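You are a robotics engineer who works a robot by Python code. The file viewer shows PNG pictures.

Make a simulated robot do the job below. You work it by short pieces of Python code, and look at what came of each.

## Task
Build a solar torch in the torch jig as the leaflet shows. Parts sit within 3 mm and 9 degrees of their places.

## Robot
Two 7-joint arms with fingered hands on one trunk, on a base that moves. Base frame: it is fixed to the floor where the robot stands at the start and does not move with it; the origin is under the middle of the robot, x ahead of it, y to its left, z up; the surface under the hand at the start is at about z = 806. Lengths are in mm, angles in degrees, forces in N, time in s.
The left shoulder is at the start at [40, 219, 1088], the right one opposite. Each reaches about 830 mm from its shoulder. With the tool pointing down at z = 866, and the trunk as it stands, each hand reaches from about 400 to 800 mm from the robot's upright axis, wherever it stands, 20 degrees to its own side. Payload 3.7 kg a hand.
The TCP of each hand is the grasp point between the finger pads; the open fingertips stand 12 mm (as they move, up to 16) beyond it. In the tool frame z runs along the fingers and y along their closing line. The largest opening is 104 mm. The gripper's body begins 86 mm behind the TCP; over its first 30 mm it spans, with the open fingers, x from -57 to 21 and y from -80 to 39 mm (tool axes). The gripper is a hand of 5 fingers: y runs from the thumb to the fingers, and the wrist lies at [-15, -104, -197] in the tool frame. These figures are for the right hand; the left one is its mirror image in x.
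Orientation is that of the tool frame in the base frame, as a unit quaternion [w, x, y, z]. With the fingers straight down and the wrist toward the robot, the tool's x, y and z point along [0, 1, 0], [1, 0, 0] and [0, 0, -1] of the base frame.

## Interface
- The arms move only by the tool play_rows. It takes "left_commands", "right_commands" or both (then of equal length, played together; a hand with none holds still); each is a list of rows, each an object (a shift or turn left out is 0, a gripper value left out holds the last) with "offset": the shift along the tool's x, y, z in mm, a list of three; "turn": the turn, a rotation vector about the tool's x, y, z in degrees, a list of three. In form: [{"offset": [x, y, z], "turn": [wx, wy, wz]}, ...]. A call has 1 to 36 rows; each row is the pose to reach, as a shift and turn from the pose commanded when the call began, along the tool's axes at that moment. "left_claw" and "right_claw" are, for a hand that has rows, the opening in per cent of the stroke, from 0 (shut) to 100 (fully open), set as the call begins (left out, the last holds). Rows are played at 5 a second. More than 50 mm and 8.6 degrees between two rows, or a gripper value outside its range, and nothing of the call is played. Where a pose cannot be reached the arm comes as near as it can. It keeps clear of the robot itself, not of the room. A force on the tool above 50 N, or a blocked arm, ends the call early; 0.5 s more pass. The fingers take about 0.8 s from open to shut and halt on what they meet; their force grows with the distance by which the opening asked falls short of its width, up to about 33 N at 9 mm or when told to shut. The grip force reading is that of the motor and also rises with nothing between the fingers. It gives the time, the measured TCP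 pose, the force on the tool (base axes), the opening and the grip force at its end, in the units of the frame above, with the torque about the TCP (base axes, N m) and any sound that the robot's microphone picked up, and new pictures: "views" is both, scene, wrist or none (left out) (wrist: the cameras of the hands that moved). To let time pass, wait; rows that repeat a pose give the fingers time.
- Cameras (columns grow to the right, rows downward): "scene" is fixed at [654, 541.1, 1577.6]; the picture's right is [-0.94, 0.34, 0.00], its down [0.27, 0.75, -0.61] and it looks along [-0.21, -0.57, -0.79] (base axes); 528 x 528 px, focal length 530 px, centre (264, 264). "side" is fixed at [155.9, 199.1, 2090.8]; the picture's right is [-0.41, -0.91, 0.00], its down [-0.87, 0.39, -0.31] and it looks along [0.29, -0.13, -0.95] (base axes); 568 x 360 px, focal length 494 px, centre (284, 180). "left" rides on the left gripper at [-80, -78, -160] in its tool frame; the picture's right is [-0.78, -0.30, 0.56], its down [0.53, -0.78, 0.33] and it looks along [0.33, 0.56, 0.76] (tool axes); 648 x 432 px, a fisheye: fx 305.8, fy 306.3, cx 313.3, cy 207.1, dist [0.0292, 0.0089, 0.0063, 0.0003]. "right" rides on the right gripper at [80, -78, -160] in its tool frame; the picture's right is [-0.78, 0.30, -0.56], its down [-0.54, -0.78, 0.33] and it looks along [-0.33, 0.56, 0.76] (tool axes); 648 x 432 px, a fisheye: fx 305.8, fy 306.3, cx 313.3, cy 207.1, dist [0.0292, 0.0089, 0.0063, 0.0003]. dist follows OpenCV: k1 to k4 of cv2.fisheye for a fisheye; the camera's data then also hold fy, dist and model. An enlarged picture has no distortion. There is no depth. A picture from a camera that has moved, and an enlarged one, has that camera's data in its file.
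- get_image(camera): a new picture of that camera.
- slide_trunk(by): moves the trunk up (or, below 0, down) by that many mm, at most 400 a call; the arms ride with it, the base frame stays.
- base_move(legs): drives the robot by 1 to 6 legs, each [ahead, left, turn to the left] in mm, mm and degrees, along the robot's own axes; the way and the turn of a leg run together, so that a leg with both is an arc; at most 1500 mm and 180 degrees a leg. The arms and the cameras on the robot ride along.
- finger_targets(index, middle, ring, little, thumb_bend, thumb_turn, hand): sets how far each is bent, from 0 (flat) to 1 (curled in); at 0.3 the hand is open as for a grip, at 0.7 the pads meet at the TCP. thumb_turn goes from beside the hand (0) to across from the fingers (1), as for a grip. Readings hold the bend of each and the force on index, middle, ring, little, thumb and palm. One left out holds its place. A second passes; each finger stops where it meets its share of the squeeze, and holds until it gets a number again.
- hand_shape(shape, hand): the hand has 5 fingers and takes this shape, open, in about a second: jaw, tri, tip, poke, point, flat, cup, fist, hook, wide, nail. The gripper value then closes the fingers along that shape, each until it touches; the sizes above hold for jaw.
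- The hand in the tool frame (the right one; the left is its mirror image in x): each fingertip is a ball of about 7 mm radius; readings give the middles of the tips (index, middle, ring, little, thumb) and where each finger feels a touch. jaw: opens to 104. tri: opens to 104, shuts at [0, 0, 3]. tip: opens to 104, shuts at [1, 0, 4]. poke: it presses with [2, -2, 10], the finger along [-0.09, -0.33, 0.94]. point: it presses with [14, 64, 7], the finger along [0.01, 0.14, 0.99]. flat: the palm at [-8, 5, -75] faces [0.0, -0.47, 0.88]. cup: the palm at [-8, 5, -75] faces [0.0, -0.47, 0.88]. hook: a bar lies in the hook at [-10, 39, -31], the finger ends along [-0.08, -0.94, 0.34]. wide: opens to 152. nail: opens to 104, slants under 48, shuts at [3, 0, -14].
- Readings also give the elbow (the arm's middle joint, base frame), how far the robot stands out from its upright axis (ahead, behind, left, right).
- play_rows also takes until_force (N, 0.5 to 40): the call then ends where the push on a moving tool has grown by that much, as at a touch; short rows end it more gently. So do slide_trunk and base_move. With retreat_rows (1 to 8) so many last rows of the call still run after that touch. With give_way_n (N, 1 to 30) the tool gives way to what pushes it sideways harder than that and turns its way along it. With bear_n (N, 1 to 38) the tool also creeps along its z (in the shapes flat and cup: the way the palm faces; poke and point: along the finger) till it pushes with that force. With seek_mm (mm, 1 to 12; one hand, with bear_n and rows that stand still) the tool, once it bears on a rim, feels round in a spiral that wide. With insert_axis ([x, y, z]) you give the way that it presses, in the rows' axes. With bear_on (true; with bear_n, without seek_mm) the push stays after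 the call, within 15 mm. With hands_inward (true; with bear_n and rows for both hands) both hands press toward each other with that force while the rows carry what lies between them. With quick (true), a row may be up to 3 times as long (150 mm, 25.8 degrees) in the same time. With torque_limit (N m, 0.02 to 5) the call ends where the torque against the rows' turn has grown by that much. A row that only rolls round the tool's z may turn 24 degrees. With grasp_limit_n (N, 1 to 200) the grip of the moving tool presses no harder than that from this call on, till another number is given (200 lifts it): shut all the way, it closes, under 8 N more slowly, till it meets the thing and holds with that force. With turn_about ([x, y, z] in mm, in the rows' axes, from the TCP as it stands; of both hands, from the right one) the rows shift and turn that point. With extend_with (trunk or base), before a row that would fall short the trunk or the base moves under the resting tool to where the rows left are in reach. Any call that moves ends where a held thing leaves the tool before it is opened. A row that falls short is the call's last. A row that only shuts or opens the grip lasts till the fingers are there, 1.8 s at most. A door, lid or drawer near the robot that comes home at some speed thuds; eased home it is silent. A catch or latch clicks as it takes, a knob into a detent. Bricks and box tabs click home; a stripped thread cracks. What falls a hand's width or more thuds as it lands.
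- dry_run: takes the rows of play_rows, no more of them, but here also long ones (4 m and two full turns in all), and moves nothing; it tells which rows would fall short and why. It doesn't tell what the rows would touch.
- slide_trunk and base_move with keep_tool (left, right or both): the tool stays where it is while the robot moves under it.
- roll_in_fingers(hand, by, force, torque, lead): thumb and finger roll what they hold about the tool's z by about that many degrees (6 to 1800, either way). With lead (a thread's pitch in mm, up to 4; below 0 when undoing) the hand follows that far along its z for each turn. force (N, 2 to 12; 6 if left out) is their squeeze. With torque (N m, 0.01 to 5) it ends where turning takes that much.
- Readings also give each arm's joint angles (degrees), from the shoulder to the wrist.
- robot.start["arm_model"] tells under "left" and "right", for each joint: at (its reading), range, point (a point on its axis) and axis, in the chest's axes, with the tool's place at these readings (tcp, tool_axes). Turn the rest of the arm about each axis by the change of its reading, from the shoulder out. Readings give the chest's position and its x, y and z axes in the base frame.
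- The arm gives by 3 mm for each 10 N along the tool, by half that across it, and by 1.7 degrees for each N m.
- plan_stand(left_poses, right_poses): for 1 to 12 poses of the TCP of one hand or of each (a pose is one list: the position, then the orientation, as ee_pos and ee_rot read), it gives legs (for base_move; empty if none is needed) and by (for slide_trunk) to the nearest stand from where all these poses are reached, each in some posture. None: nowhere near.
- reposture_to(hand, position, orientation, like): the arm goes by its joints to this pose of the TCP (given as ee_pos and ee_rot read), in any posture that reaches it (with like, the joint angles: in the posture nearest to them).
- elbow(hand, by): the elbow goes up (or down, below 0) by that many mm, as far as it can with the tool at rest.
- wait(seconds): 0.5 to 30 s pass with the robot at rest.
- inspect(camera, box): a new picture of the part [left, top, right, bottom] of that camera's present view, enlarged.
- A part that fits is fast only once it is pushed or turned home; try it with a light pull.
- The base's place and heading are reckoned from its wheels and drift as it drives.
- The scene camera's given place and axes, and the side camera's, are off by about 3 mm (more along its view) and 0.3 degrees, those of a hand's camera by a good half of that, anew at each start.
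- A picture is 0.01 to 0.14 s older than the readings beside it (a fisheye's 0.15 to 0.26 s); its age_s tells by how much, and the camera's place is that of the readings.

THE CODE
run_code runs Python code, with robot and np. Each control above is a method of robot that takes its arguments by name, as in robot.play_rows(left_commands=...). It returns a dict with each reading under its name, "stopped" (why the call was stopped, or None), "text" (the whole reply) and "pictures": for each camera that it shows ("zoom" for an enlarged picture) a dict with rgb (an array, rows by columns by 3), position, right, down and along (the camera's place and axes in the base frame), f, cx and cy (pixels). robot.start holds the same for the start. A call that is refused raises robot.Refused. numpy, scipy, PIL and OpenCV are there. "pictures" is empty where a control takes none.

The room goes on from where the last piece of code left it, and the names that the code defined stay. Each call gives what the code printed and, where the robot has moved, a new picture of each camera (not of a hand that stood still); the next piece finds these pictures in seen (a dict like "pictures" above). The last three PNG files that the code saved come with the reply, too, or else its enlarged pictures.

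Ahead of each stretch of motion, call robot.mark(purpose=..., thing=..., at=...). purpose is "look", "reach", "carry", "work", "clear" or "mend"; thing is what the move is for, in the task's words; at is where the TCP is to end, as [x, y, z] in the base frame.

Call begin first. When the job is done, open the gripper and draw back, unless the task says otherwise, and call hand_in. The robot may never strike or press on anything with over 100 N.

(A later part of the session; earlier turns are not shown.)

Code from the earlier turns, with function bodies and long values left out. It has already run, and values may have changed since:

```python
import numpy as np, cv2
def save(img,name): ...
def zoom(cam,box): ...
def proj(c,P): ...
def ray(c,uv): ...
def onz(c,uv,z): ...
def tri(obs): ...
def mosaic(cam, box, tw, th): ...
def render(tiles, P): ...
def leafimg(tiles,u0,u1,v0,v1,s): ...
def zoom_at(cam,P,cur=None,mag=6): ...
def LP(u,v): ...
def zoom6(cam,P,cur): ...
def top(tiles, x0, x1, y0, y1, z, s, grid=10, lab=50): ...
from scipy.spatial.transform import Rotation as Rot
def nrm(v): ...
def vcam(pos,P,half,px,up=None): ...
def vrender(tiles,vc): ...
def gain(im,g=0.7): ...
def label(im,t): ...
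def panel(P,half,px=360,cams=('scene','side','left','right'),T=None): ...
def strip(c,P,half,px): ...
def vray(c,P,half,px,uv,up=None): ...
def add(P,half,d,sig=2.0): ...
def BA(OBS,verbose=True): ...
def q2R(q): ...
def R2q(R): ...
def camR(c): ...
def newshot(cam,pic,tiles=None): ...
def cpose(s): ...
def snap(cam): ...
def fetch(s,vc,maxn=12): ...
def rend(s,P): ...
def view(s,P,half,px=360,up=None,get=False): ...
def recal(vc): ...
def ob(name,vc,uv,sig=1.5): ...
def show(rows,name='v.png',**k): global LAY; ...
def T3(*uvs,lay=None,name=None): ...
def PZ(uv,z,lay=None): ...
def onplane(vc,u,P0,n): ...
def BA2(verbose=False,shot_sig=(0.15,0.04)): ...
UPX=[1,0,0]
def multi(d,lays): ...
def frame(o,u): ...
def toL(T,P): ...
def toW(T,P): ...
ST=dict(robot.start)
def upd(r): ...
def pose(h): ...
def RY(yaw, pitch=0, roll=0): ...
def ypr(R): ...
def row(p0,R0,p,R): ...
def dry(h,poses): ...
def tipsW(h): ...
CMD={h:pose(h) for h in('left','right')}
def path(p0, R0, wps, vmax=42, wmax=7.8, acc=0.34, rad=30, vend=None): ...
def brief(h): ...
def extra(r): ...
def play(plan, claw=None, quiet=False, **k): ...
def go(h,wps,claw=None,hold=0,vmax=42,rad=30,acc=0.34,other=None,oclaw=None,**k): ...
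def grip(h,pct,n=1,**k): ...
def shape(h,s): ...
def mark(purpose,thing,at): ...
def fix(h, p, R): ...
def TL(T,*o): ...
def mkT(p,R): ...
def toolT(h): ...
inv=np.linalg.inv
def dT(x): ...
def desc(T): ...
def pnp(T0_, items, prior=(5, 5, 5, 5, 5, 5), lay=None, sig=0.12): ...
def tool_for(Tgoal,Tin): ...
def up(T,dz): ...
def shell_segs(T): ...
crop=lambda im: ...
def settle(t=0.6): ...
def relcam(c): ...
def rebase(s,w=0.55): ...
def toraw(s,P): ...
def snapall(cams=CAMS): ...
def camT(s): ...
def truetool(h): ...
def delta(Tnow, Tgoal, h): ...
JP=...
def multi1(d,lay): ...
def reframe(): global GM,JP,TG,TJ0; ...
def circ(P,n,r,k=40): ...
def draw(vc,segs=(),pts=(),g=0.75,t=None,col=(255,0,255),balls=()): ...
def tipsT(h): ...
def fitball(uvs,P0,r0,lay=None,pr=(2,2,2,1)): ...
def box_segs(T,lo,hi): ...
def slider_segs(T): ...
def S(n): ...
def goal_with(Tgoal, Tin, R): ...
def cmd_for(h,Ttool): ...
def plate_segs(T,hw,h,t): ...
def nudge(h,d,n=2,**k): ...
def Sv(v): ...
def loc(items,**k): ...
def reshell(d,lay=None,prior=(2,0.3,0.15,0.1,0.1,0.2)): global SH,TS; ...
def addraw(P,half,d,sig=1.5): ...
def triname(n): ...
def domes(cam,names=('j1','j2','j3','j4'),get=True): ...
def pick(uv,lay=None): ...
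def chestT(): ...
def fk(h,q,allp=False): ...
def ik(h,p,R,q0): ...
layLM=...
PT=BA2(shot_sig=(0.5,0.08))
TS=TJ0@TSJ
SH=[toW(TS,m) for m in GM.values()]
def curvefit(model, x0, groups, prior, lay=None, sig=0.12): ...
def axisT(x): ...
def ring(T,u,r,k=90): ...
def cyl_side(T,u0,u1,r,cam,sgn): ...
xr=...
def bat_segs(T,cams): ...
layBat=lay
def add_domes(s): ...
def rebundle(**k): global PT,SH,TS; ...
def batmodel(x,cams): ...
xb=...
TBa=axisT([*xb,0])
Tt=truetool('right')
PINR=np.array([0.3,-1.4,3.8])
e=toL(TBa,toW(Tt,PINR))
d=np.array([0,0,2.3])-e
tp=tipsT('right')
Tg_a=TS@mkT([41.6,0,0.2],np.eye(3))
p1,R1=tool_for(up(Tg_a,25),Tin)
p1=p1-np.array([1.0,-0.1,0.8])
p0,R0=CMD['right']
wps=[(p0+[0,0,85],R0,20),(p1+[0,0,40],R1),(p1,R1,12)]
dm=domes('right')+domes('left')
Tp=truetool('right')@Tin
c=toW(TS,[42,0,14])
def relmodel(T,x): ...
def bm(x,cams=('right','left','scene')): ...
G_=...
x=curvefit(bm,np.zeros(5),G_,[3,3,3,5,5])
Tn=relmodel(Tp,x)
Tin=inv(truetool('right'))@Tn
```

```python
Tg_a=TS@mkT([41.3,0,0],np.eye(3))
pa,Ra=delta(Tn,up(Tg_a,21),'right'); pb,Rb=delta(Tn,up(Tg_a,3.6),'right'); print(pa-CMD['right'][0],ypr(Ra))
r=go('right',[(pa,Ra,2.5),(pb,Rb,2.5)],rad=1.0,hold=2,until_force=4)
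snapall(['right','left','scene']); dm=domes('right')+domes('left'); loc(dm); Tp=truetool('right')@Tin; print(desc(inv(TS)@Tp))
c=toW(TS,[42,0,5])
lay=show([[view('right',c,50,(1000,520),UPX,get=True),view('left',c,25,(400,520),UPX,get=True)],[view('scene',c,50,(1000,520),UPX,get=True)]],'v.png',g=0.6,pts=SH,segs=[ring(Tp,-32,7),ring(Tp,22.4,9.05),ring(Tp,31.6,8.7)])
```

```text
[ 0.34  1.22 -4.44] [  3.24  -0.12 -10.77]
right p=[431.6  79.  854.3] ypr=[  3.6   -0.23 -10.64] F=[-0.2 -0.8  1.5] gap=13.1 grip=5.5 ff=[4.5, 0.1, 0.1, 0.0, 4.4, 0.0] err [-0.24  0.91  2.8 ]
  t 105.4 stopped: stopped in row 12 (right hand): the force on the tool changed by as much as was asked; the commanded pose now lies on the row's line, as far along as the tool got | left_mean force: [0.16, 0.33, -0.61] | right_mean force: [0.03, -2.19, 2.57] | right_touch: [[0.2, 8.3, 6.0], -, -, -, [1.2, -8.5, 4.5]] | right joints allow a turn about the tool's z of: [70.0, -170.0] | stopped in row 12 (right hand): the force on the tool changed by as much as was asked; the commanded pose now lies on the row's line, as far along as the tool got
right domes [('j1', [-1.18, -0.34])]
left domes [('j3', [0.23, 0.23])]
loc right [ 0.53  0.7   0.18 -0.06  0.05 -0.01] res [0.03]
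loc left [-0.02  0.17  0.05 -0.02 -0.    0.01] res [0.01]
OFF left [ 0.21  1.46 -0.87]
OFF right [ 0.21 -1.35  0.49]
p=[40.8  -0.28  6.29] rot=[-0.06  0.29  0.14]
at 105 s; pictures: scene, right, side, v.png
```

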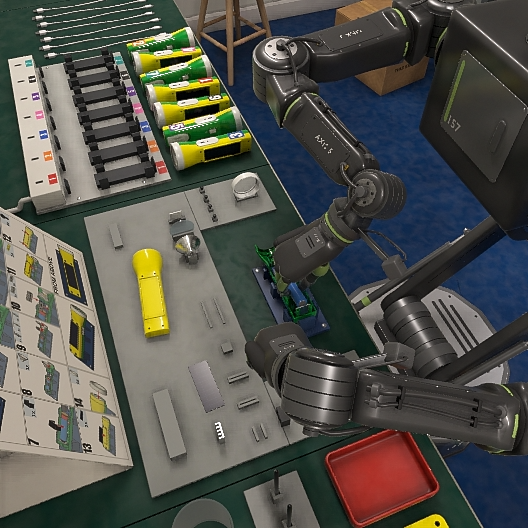

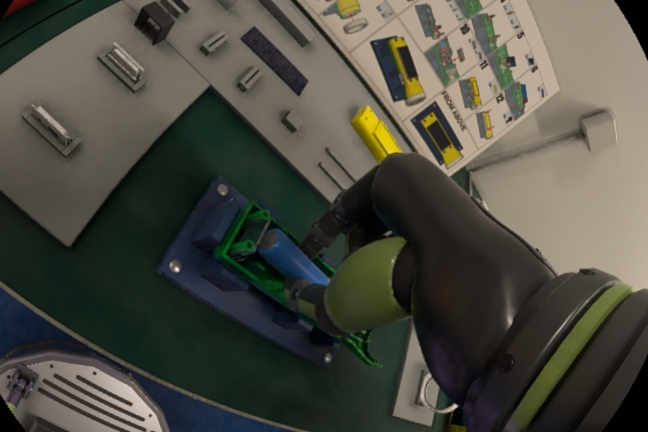

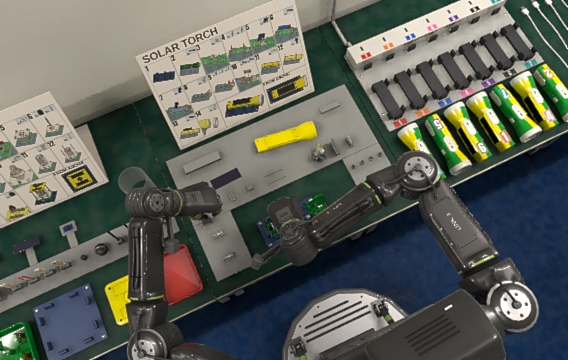

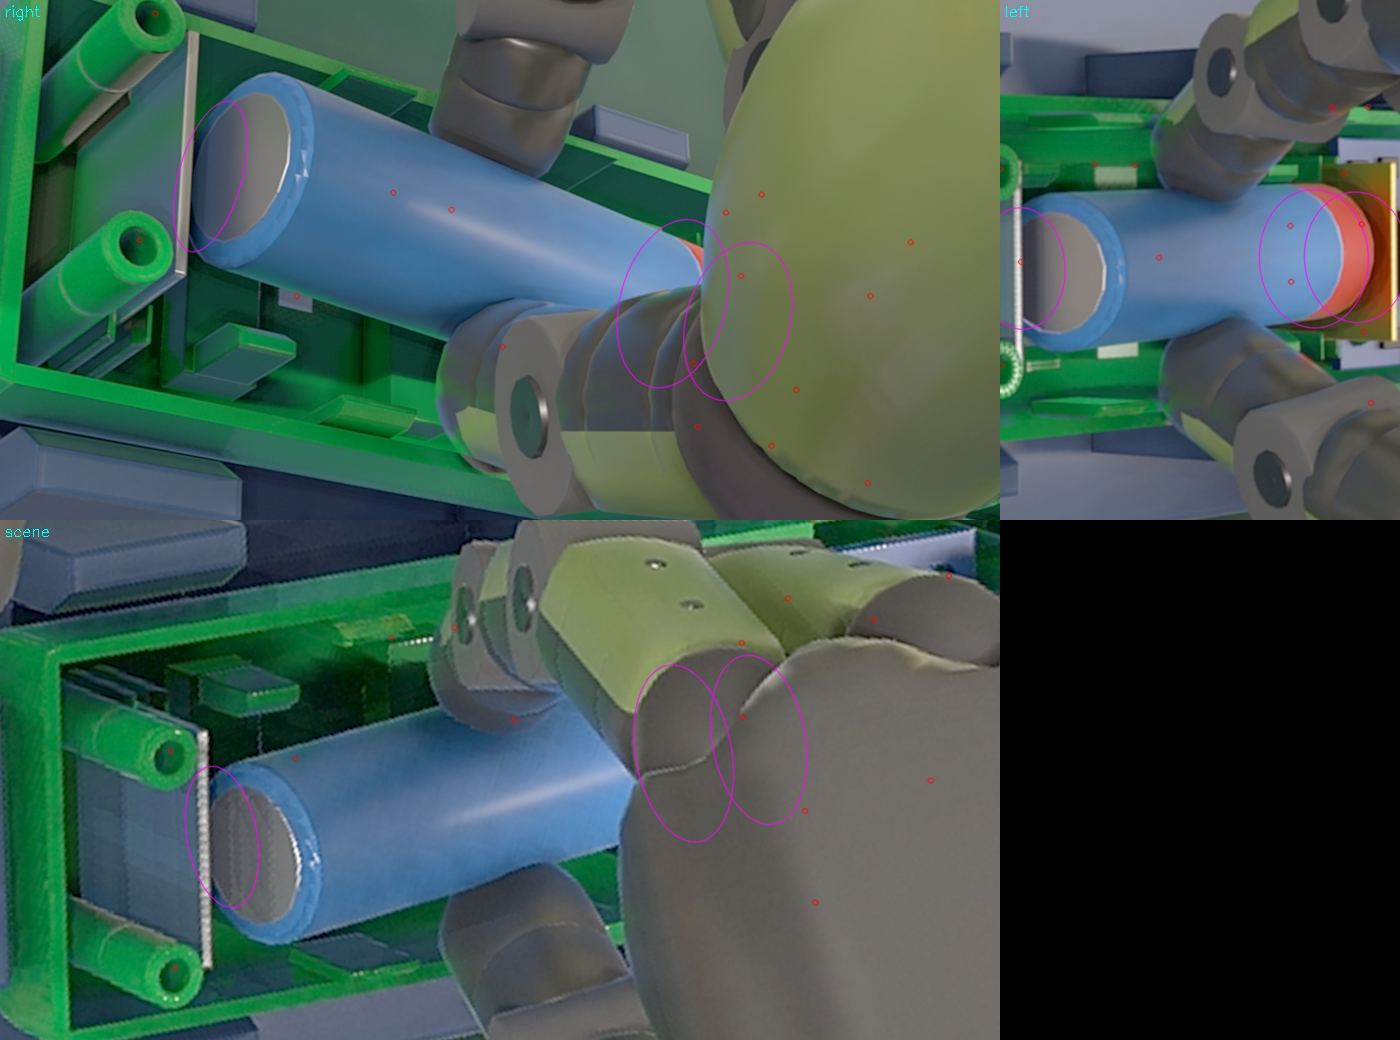

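```python
def bm(x,cams=('right','left','scene')):
    T=relmodel(Tp,x); return [cyl_side(T,-31,31,9.05,cm,sg) for cm in cams for sg in(-1,1)]+[ring(T,-32.0,6.9),ring(T,22.4,9.05)]
G_=[[(330,95),(430,137),(600,206),(680,239)],[(260,276),(350,309),(440,340)],[(1080,191),(1160,188),(1290,184)],[(1080,348),(1160,340),(1290,323)],[(280,753),(430,708)],[(320,934),(440,898),(610,846)],
 [(250,91),(291,150),(270,215),(222,242),(197,190),(1057,212),(1105,270),(1060,333),(243,787),(301,860),(268,922)],[(1342,255),(1330,205),(1325,305),(692,254)]]
def sides(G_,cams,T):
    for i,cm in enumerate(cams):
        vc,u=pick(G_[2*i][0]); q=[proj(vc,cyl_side(T,-31,31,9,cm,sg))[:,1].mean() for sg in(-1,1)]
        if q[0]>q[1]: G_[2*i],G_[2*i+1]=G_[2*i+1],G_[2*i]
sides(G_,('right','left','scene'),Tp)
x=curvefit(bm,np.array([1,0,1,8,0.]),G_,[3,3,3,10,5]); Tn=relmodel(Tp,x); print(desc(inv(TS)@Tn)); Tin=inv(truetool('right'))@Tn
print('rear low corner',toL(TS,toW(Tn,[-32,0,-8.5])),'rear centre',toL(TS,toW(Tn,[-32,0,0])),'button',toL(TS,toW(Tn,[33,0,0])),'front top',toL(TS,toW(Tn,[32,0,8.5])))
print(toL(TS,T3((193,33),(203,731))[0]),toL(TS,T3((181,276),(207,967))[0]))
```

```text
fit [ 0.28  0.02 -1.06 10.43  1.28] sd [0.11 0.04 0.09 0.15 0.1 ] res [-0.26  0.06  0.21  0.22  0.22  0.03 -0.02 -0.37 -0.04  0.03 -0.41 -0.37 -0.2   0.36  0.31  0.16  0.32 -0.   -0.27  0.13 -0.22 -0.1   0.27 -0.29  0.17  0.22
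  0.3  -0.01 -0.01  0.15 -0.64 -0.04  0.15]
p=[41.07 -0.26  5.23] rot=[-0.07 10.72  1.41]
rear low corner [ 8.06 -1.07  2.83] rear centre [ 9.64 -1.04 11.19] button [73.49  0.54 -0.91] front top [74.09  0.55  7.63]
[ 4.89 11.66  9.75] [  5.   -12.21   9.68]
at 105 s; pictures: none, as the robot has not moved
```

```python
Ga=TS@mkT([42.3,-0.1,5.0],Rot.from_rotvec([0,10.0,0.6],degrees=True).as_matrix()); Gb=TS@mkT([42.1,-0.1,2.8],Rot.from_rotvec([0,5.5,0.3],degrees=True).as_matrix())
pa,Ra=delta(Tn,Ga,'right'); pb,Rb=delta(Tn,Gb,'right')
mark('work','battery',pb)
rows=[(pa,Ra),(pa,Ra)]+path(pa,Ra,[(pb,Rb,0.7)],wmax=1.4)
r=play({'right':rows+rows[-1:]*2},until_force=5)
snapall(['right','left','scene']); dm=domes('right')+domes('left'); loc(dm); Tp=truetool('right')@Tin; print(desc(inv(TS)@Tp))
lay=show([[view('right',c,50,(1000,520),UPX,get=True),view('left',c,25,(400,520),UPX,get=True)]],'v.png',g=0.6,pts=SH,segs=[ring(Tp,-32,7),ring(Tp,22.4,9.05),ring(Tp,31.6,8.7)])
```

```text
right p=[430.8  78.9 852. ] ypr=[  2.29  -0.01 -15.78] F=[ 1.  -0.3  1.2] gap=13.0 grip=3.4 ff=[4.8, 0.1, 0.0, 0.0, 5.6, 0.1] err [-1.    0.31  0.26]
  t 107.7 stopped: None | left_mean force: [-0.04, -0.16, -0.12] | right_mean force: [1.03, -0.1, 1.21] | right_touch: [[1.9, 10.8, 6.3], -, -, -, [2.3, -11.4, 6.0]] | right joints allow a turn about the tool's z of: [50.0, -160.0]
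right domes [('j1', [-1.1, -0.54]), ('j4', [-0.75, -0.54])]
left domes []
loc right [ 0.37  0.81  0.4  -0.05  0.04 -0.02] res [0.04 0.01]
OFF right [-0.41 -1.13  0.57]
p=[41.87 -0.73  2.88] rot=[-0.07  5.52  0.16]
at 108 s; pictures: scene, right, side, v.png
```

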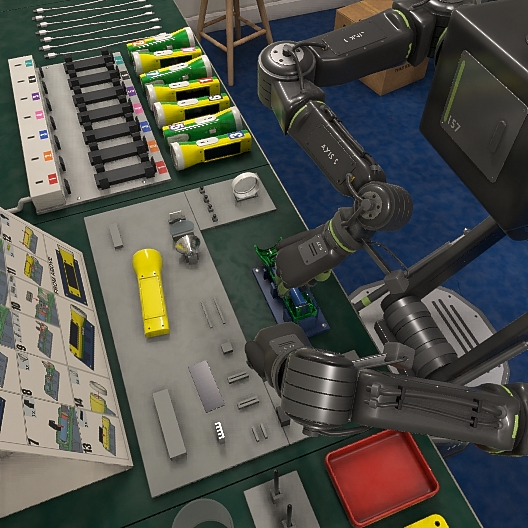

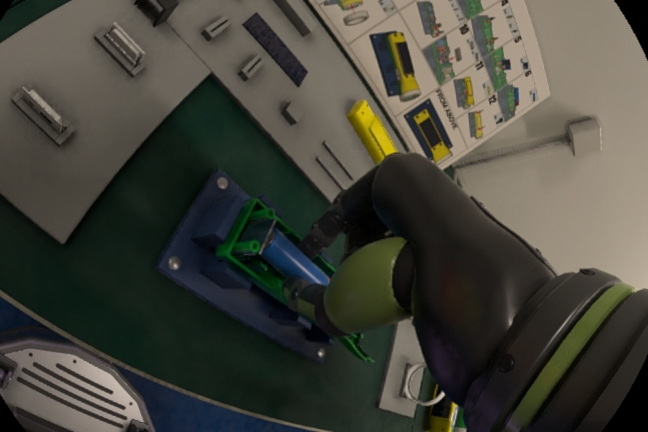

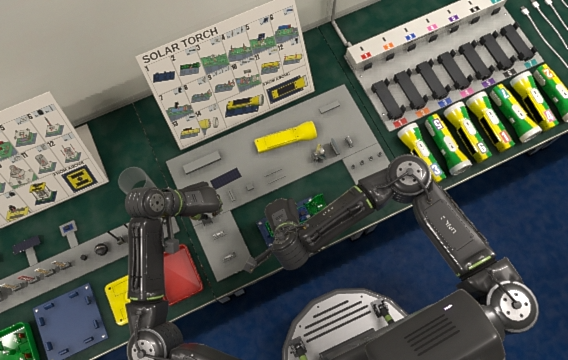

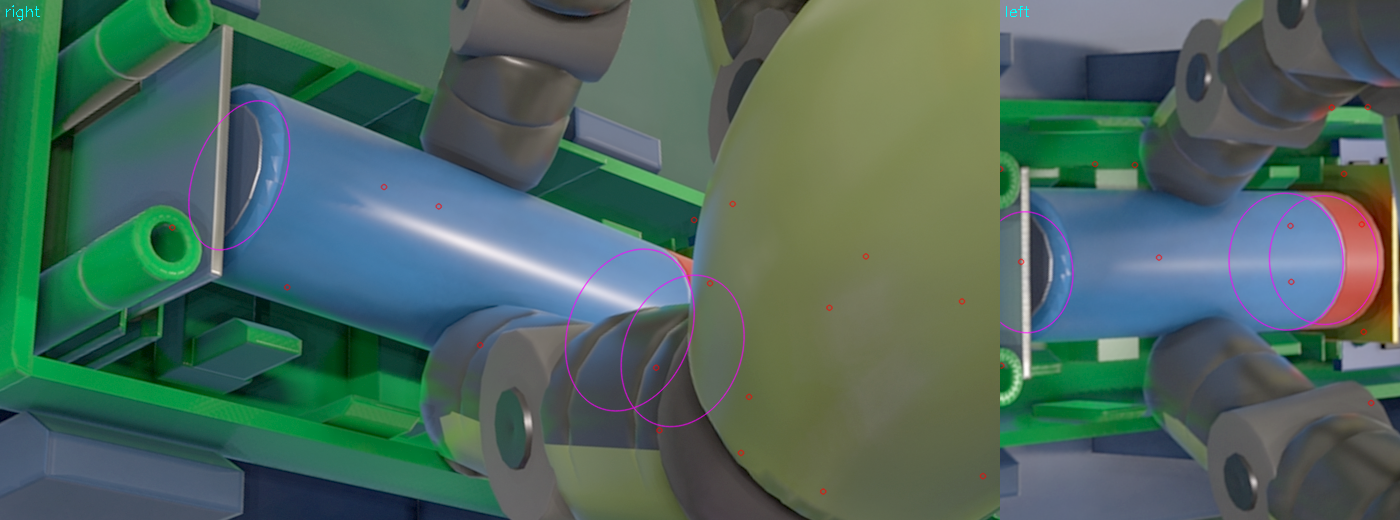

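```python
p0,R0=CMD['right']
mark('clear','battery',p0+[0,0,45])
play({'right':[(p0+[0,0,0.7],R0),(p0+[0,0,1.8],R0),(p0+[0,0,2.2],R0)]},{'right':23})
go('right',[(p0+[0,0,48],R0,18)])
# reflector, refitted with the present calibration
GR=[[(840,1120),(825,1030),(785,970),(820,1210),(780,1262),(288,1000),(292,1120),(294,1260),(1251,1110),(1243,1010),(1242,1225)],[(622,1050),(655,985),(637,1200),(680,1255),(277,1000),(281,1120),(283,1260)],[(725,949),(738,1278),(282,964),(289,1284),(1219,963)],
 [(122,1080),(121,1125),(123,1175),(637,1125),(632,1095),(583,1125),(590,1165),(1037,1120),(1060,1120)],[(167,1080),(168,1175),(673,1125),(668,1095),(668,1155),(1104,1120)]]
def refl(T): return [ring(T,0,23.7),ring(T,-1.5,23.7),ring(T,-0.75,23.7),ring(T,-23.7,7.15),ring(T,-17.3,7.15)]
xr=curvefit(lambda x:refl(axisT(x)),xr[:5],GR,[5,5,5,3,3],lay=layLM); TRf=axisT(xr)
CLP=(PT['c1']+PT['c2']+PT['c3']+PT['c4'])/4; dc=PT['c2']+PT['c3']-PT['c1']-PT['c4']; TC=frame(CLP,[dc[1],-dc[0]]); TC=frame(CLP,-TC[:3,0]) if TC[0,0]>0 else TC
print(desc(TC),[toL(TC,PT[k]) for k in('c1','c2','c3','c4')])
RgL=RY(np.degrees(np.arctan2(dc[1],dc[0]))); PINL=np.array([-0.3,0.0,3.8]); pgL=CLP+[0,0,-4.0]-RgL@PINL
RgR=RY(xr[3]+90); PINR=np.array([0.0,-0.8,3.2]); pgR=toW(TRf,[-0.75,0,6.0])-RgR@PINR
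oR=np.array([0.3,-1.0,0.5]); oL=np.array([0.2,1.2,-0.8])
mark('reach','black clip',pgL)
r=go('left',[(pgL+[0,0,40]-oL,RgL,25),(pgL-oL,RgL,9)],claw=35,rad=20,hold=2,other=[([520,-40,905],RY(1,0,-4)),(pgR+[0,0,45]-oR,RgR),(pgR-oR,RgR,9)],oclaw=57)
snapall(); tp=tipsT('left'); tr_=tipsT('right')
dm=domes('left'); loc(dm)
lay=show([[view('left',CLP+[0,0,-6],30,(700,560),UPX,get=True),view('scene',toW(TS,[42,0,0]),50,(700,560),UPX,get=True)],[view('right',toW(TRf,[-8,0,3]),42,(700,760),UPX,get=True),view('scene',toW(TRf,[-8,0,3]),42,(700,760),UPX,get=True)]],'v.png',g=0.6,pts=SH+[PT[k] for k in('c1','c2','c3','c4')],segs=refl(TRf)[::3]+[ring(TS,10,7),ring(TS,64.4,9.05)],balls=[(tp[0],7),(tp[4],8),(tr_[0],7),(tr_[4],8)])
```

```text
right p=[432.   76.3 853.2] ypr=[  2.36   0.08 -15.85] F=[-0.6 -0.2 -0.7] gap=26.7 grip=0.0 ff=[0.0, 0.0, 0.0, 0.1, 0.0, 0.0] err [ 0.2  -2.29 -0.74]
  t 109.4 stopped: None | right joints allow a turn about the tool's z of: [50.0, -160.0]
right p=[432.9  77.5 900.3] ypr=[  2.36   0.08 -15.69] F=[-0.6  0.2  0.7] gap=25.8 grip=0.0 ff=[0.0, 0.1, 0.0, 0.0, 0.0, 0.0] err [ 1.1  -1.09  0.56]
  t 110.8 stopped: None | right joints allow a turn about the tool's z of: [50.0, -160.0]
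fit [571.8  -96.66 830.71 -88.78   1.  ] sd [0.06 0.05 0.09 0.14 0.16] res [ 0.32 -0.33 -0.57  0.79  0.48  0.15  0.13 -0.04 -0.16  0.12 -0.84 -0.09  0.42 -0.29  0.    0.13  0.07 -0.03 -0.04 -0.23 -0.11 -0.24  0.03 -0.02 -0.02  0.23
  0.34 -0.12  1.21  0.05 -0.06 -0.03 -0.06  0.21  0.1  -0.14 -0.09 -0.07]
p=[522.02 261.98 827.62] rot=[  0.     0.   177.88] [array([ -6.91, -12.06,  -0.26]), array([-6.91, 11.71,  0.23]), array([ 6.91, 12.16, -0.17]), array([  6.91, -11.81,   0.2 ])]
left p=[521.8 261.9 827. ] ypr=[-92.18  -0.12  -0.11] F=[-0.3 -0.6  0.4] gap=36.5 grip=0.0 ff=[0.1, 0.0, 0.0, 0.1, 0.1, 0.1] err [-0.32  1.13 -1.22]
right p=[572.3 -95.6 838.9] ypr=[ 1.46  0.08 -0.24] F=[-0.4  0.4 -0.5] gap=58.5 grip=0.1 ff=[0.0, 0.1, 0.0, 0.1, 0.0, 0.0] err [ 0.02 -0.6  -0.52]
  t 113.8 stopped: None | left joints allow a turn about the tool's z of: [100.0, -230.0] | right joints allow a turn about the tool's z of: [110.0, -120.0]
left domes [('j1', [-0.1, -0.39]), ('j3', [-0.31, -0.35])]
loc left [ 0.11 -0.24 -0.04  0.02  0.03 -0.05] res [0.07 0.08]
OFF left [-0.74  1.28 -1.11]
at 114 s; pictures: scene, right, left, side, v.png
```

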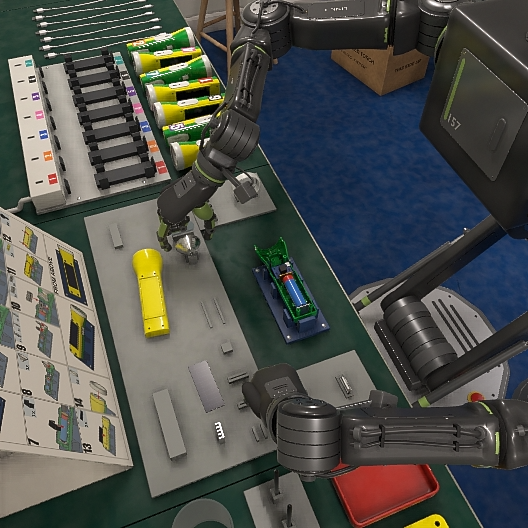

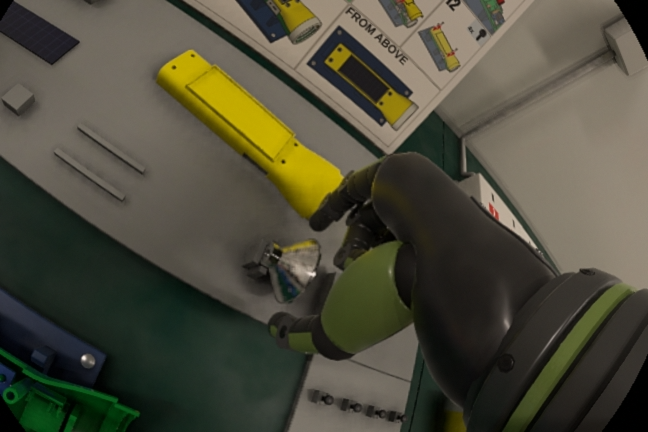

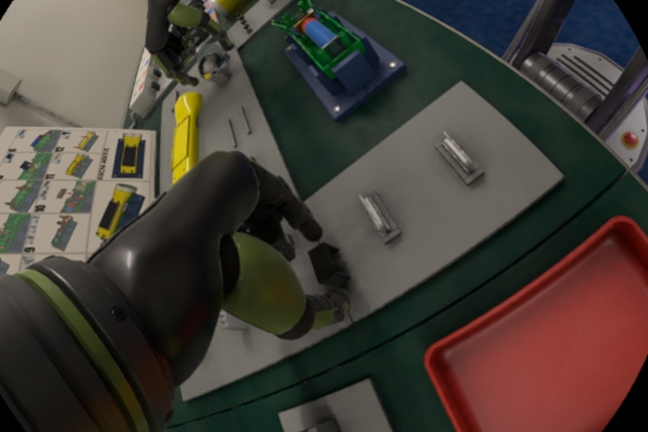

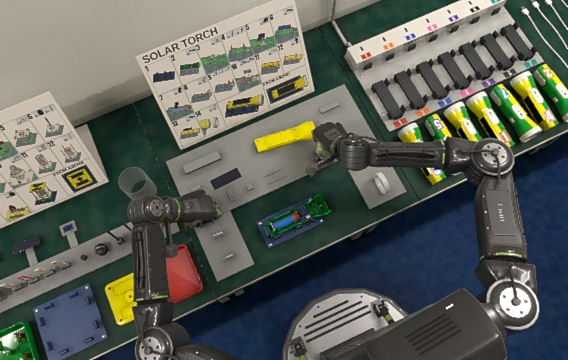

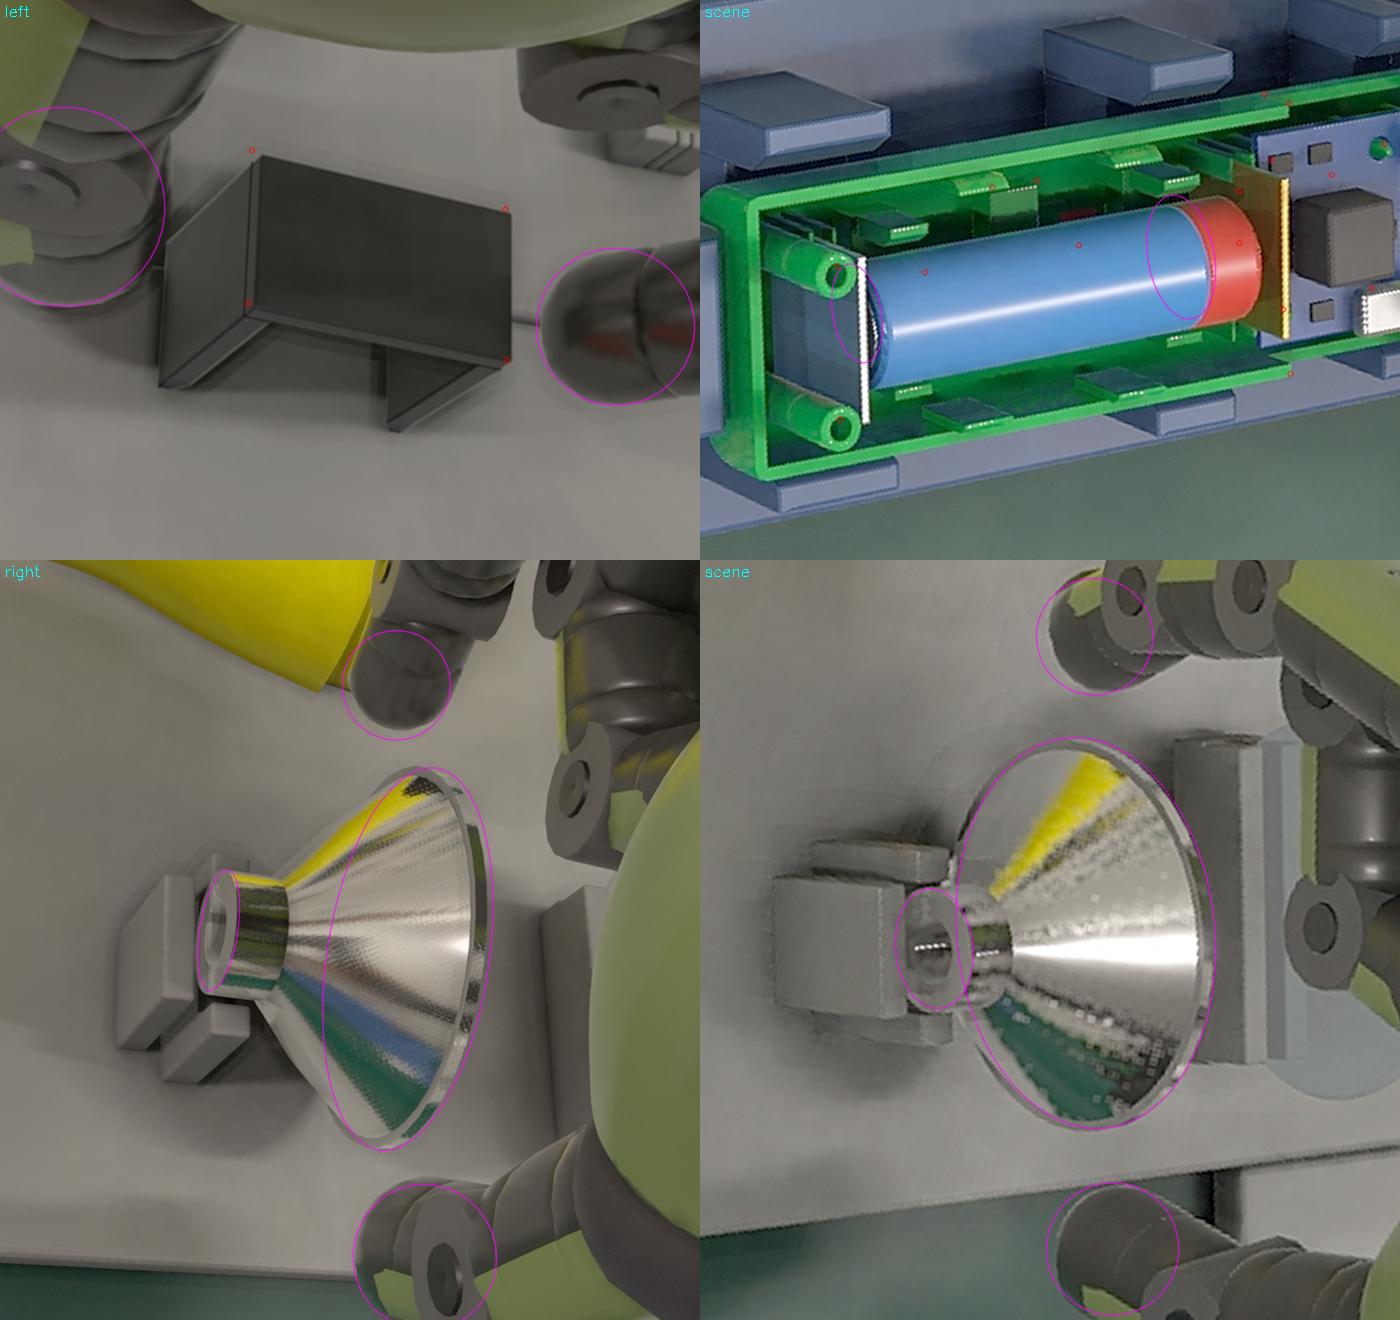

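```python
loc(dm+[(PT['c1'],(256,157)),(PT['c2'],(512,215)),(PT['c3'],(511,365)),(PT['c4'],(250,310))])
layS=show([[view('scene',toW(TS,[75,0,0]),95,(1400,560),UPX,get=True)],[view('side',toW(TS,[75,0,0]),92,(1400,480),UPX,get=True)]],'v2.png',g=0.6,pts=SH+JP,segs=[ring(TS,10,9.05),ring(TS,64.4,9.05)])
Tt=truetool('left'); d=CLP+[0,0,-4.0]-toW(Tt,PINL); print(d)
if np.abs(d).max()>0.9: nudge('left',d*0.85)
r=grip('left',0,n=2,grasp_limit_n=8); print(ST['left_fingertips'])
snapall(['left']); dm=domes('left'); loc(dm)
lay=show([[view('left',CLP+[0,0,-6],30,(700,560),UPX,get=True)]],'v.png',g=0.6,pts=[PT[k] for k in('c1','c2','c3','c4')])
```

```text
loc left [-0.23  0.25 -0.72  0.05  0.06 -0.03] res [0.18 0.13 0.04 0.28 0.09 0.26]
OFF left [-0.53  1.87 -0.6 ]
[ 0.75 -0.66 -0.2 ]
left p=[521.8 261.8 827.2] ypr=[-92.18  -0.12  -0.11] F=[-0.4  0.2  1. ] gap=23.4 grip=8.1 ff=[6.2, 0.1, 0.0, 0.0, 6.2, 0.0] err [-0.32  1.03 -1.02]
  t 115.5 stopped: None | left_mean force: [-0.14, -0.06, -0.08] | left_touch: [[-1.0, 12.2, 2.9], -, -, -, [0.0, -11.1, 3.1]] | right_mean force: [-0.06, 0.04, 0.13] | left joints allow a turn about the tool's z of: [100.0, -230.0]
[[-0.6, 17.9, 2.7], [7.8, -3.5, -52.9], [25.0, -7.4, -60.5], [36.5, -6.6, -67.3], [-0.5, -16.7, 3.5]]
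left domes [('j3', [-0.36, -0.39])]
loc left [ 0.04 -0.28 -0.15  0.04  0.01 -0.01] res [0.01]
OFF left [-0.68  1.09 -0.69]
at 116 s; pictures: scene, left, side, v2.png, v.png
```

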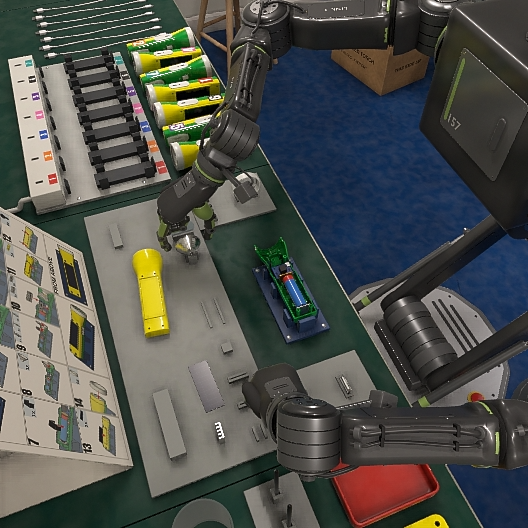

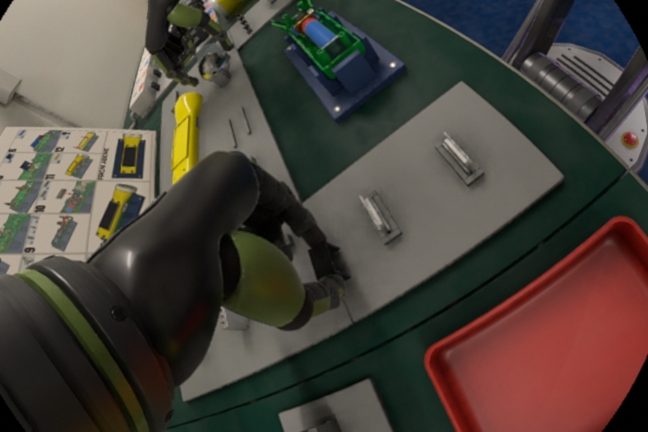

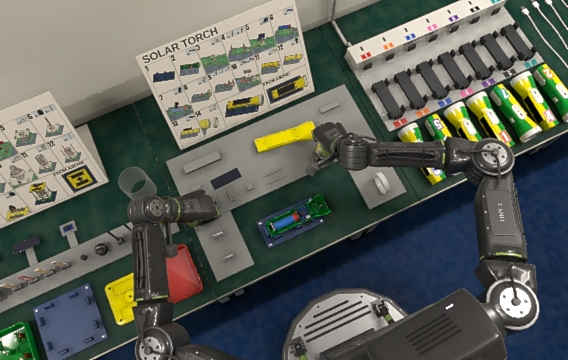

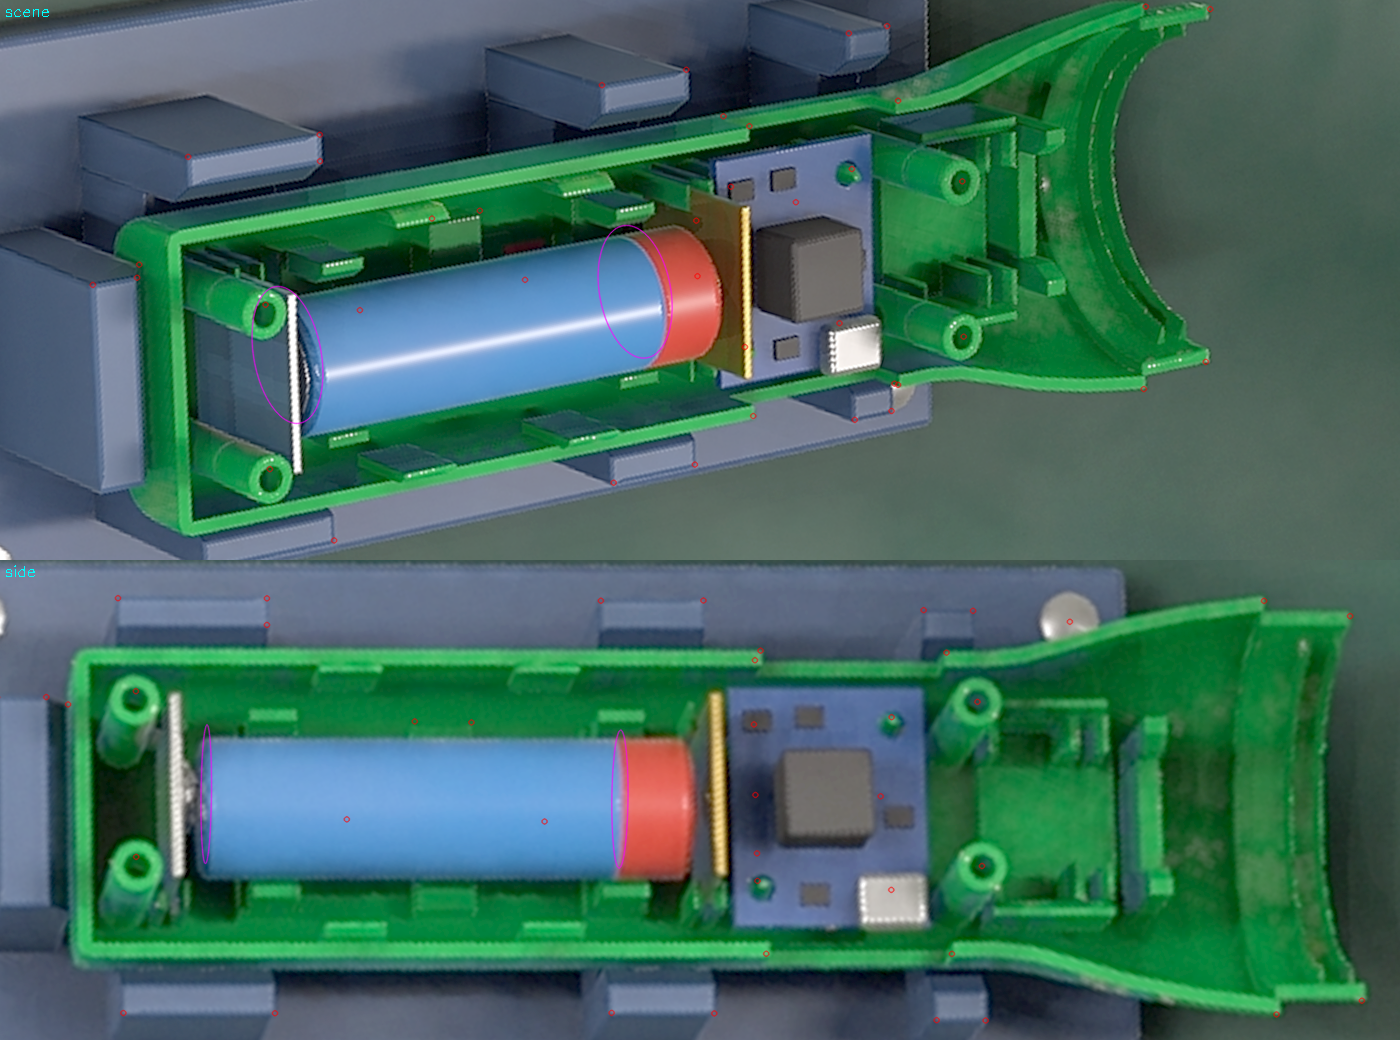

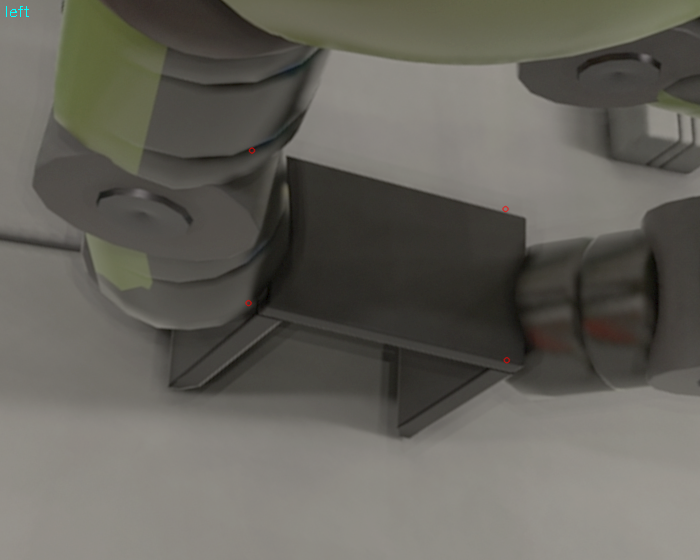

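```python
layC=lay
reshell(dict(rf=[(264,314),(135,698)],rn=[(270,480),(135,864)],ff=[(960,183),(978,703)],fn=[(962,337),(983,866)],hf=[(1144,4),(1263,598)],tf=[(1208,6),(1349,613)],hn=[(1277,1013)],tn=[(1207,361),(1364,998)]),lay=layS,prior=(3,1,0.15,0.1,0.1,0.6))
Tp=TS@mkT([42,0,0],np.eye(3))
def bm2(x):
    T=relmodel(Tp,x); return [cyl_side(T,-31,31,9.05,cm,sg) for cm in (layS[0][2]['shot'],layS[1][2]['shot']) for sg in(-1,1)]+[ring(T,22.4,9.05)]
G_=[[(320,297),(450,271),(620,238)],[(320,431),(470,402),(640,368)],[(220,738),(420,738),(680,738)],[(220,880),(420,880),(680,879)],[(668,305),(655,255),(620,810)]]
LAY=layS; sides(G_,(layS[0][2]['shot'],layS[1][2]['shot']),Tp)
x=curvefit(bm2,np.zeros(5),G_,[2,2,2,3,3],lay=layS); vb=x[1]
CM=dict(c1=(-11.95,6.9,0),c2=(11.95,6.9,0),c3=(11.95,-6.9,0),c4=(-11.95,-6.9,0))   # x along the long side (tool y)
TC=frame(CLP,dc)
Tn=pnp(TC,[(CM['c2'],(526,219)),(CM['c3'],(524,366)),(CM['c4'],(266,308)),((-11.95,-6.9,-20.6),(168,386))],lay=layC,prior=(2,2,0.3,2,2,4)); Tin=inv(truetool('left'))@Tn
Tg_c=TS@mkT([42.1,vb,11.1],Rot.from_euler('z',90,degrees=True).as_matrix())
p1,R1=tool_for(up(Tg_c,24),Tin); p1=p1-np.array([-0.3,0.8,-0.9]); print(p1,ypr(R1))
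p0,R0=CMD['left']
mark('carry','black clip',p1-[0,0,24])
r=go('left',[(p0+[0,0,75],R0,20),(p1+[0,0,30],R1),(p1,R1,10)],rad=[25,22],hold=2)
snapall(['left','scene','side']); dm=domes('left'); loc(dm); Tp=truetool('left')@Tin
def clip_segs(T): return [toW(T,[(-11.95,y,-20.6),(-11.95,y,0),(11.95,y,0),(11.95,y,-20.6)]) for y in(-6.9,6.9)]
c=toW(TS,[42,0,16])
lay=show([[view('left',c,32,(700,760),UPX,get=True),view('scene',c,32,(700,760),UPX,get=True)]],'v.png',g=0.6,pts=SH,segs=clip_segs(Tp))
```

```text
pnp d [-0.07 -1.07 -0.01 -0.   -0.    0.51] sd [0.05 0.08 0.11 0.09 0.05 0.03] res [0.15 0.19 0.37 0.23 0.2  0.24 0.26 0.14 0.14 0.22 0.14 0.17 0.13 0.27 0.14]
shell in jig p=[ 0.78 -0.59 16.91] rot=[ 0.21 -0.02 -0.03]
fit [-0.7  -0.88  0.27 -1.05  0.13] sd [0.15 0.06 0.21 0.53 0.15] res [-0.24 -0.2  -0.3   0.61  0.32  0.07  0.2   0.31  0.32 -0.25 -0.18 -0.1   0.04 -0.5   0.24]
pnp d [ 1.74 -0.24  0.16 -0.14  0.52 -0.59] sd [0.16 0.15 0.29 0.47 0.47 0.34] res [0.08 0.08 0.04 0.1 ]
[429.69  74.43 878.54] [ 1.96 -0.91 -0.03]
left p=[428.9  74.6 879.3] ypr=[ 2.11 -0.72 -0.42] F=[0.6 0.5 0.2] gap=21.4 grip=7.5 ff=[6.3, 0.1, 0.0, 0.0, 6.3, 0.0] err [-0.79  0.17  0.76]
  t 120.1 stopped: None | left_mean force: [-0.05, 0.01, -0.01] | left_touch: [[-0.9, 12.3, 3.1], -, -, -, [-0.8, -11.0, 3.0]] | right_mean force: [0.14, -0.17, -0.2] | left joints allow a turn about the tool's z of: [250.0, -120.0]
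left domes [('j3', [0.56, -0.01])]
loc left [-0.33  0.09 -0.04 -0.01 -0.04  0.02] res [0.01]
OFF left [-0.23  0.74  1.05]
at 120 s; pictures: scene, left, side, v.png
```

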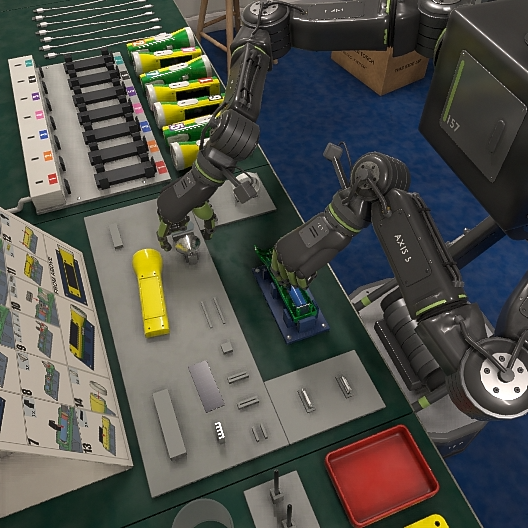

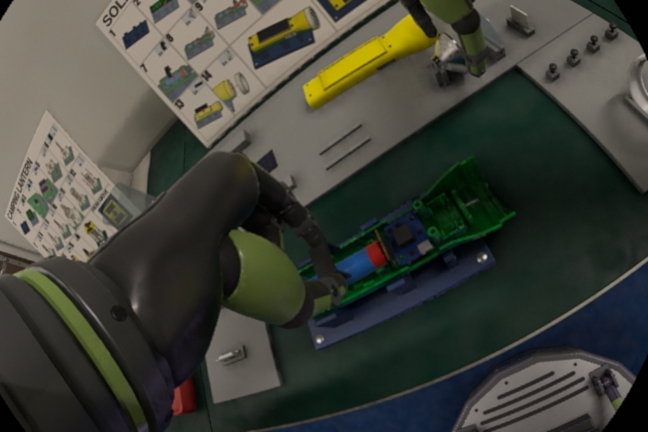

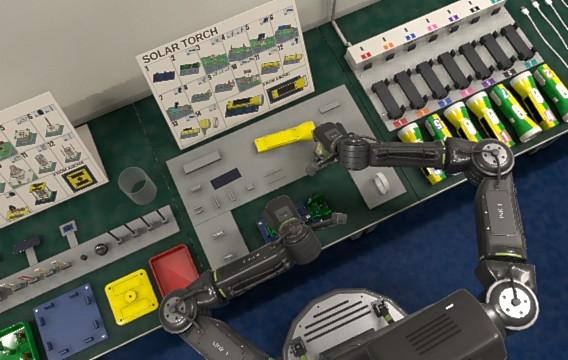

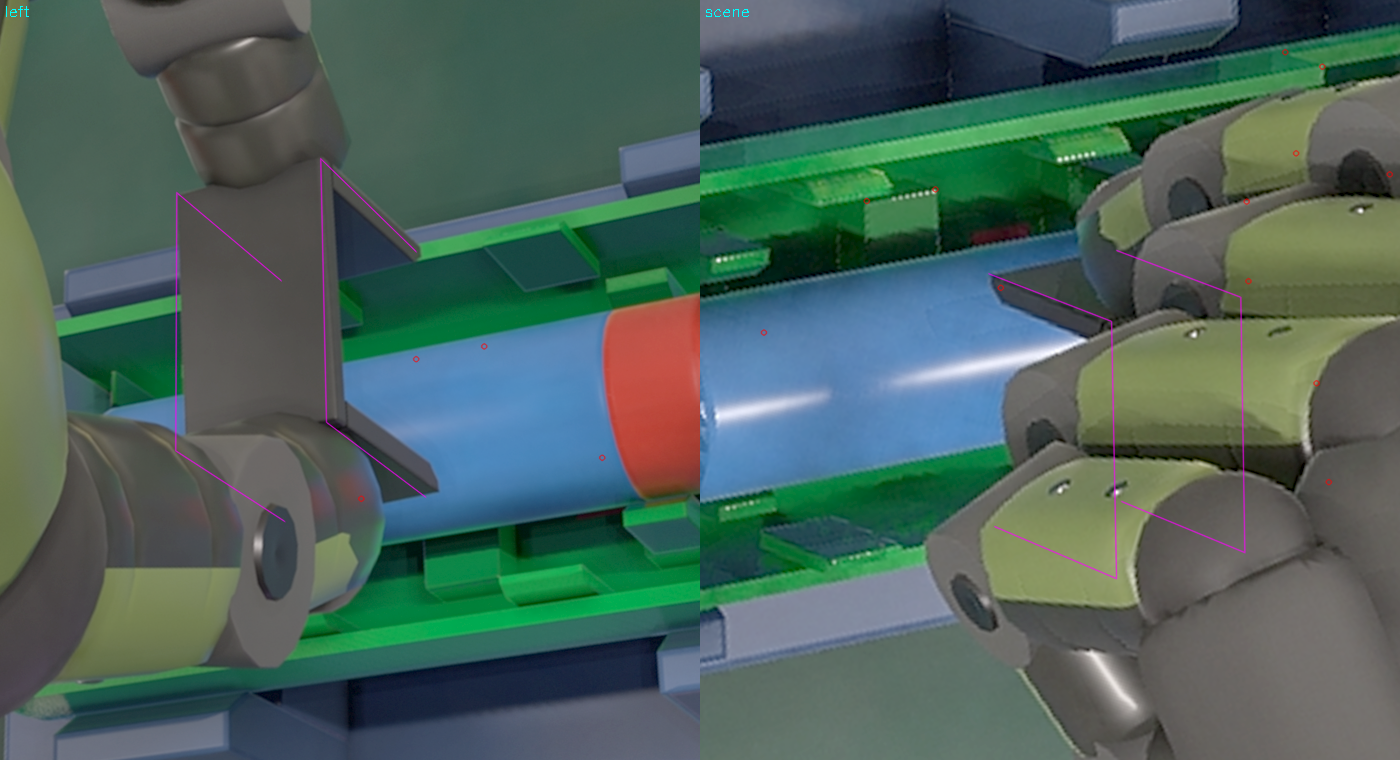

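```python
Tn=pnp(Tp,[(CM['c2'],(177,195)),(CM['c3'],(323,158)),(CM['c4'],(335,420)),((11.95,-6.9,-20.6),(418,247)),((-11.95,-6.9,-20.6),(438,491)),((11.95,6.9,-20.6),(992,274))],prior=(1.5,1.5,1,3,3,4)); Tin=inv(truetool('left'))@Tn
print(desc(inv(Tg_c)@Tn))
Tg_c=TS@mkT([42.1,vb*0.6,11.1],Rot.from_euler('z',90,degrees=True).as_matrix())
pa,Ra=delta(Tn,up(Tg_c,20),'left'); pb,Rb=delta(Tn,up(Tg_c,-1.5),'left')
mark('work','black clip',pb)
r=go('left',[(pa,Ra,2.5),(pb,Rb,2.6)],rad=1.0,hold=1,until_force=5)
snapall(['left','scene']); dm=domes('left'); loc(dm); Tp=truetool('left')@Tin; print(desc(inv(Tg_c)@Tp))
c=toW(TS,[42,0,4])
lay=show([[view('left',c,32,(700,620),UPX,get=True),view('scene',c,32,(700,620),UPX,get=True)]],'v.png',g=0.6,pts=SH,segs=clip_segs(Tg_c))
```

```text
pnp d [-0.12 -0.47 -0.04 -0.59 -0.76  1.65] sd [0.09 0.09 0.12 0.36 0.29 0.24] res [0.09 0.19 0.1  0.06 0.13 0.02]
p=[ 0.05 -0.54 25.9 ] rot=[-0.95 -0.65  1.73]
left p=[429.5  75.5 853.9] ypr=[ 0.24 -0.24  0.89] F=[0.1 0.6 5.4] gap=22.4 grip=8.5 ff=[6.8, 0.1, 0.0, 0.0, 9.3, 0.0] err [-0.58  0.48  2.74]
  t 122.7 stopped: None | left_touch: [[-1.6, 13.2, 3.2], -, -, -, [1.3, -12.8, 5.0]] | left joints allow a turn about the tool's z of: [240.0, -90.0]
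left domes [('j3', [0.09, 0.07])]
loc left [-0.07 -0.03  0.01  0.   -0.01  0.  ] res [0.]
OFF left [-0.86  0.51  2.66]
p=[-0.64 -0.21  0.12] rot=[ 0.28 -0.09 -0.1 ]
at 123 s; pictures: scene, left, side, v.png
```

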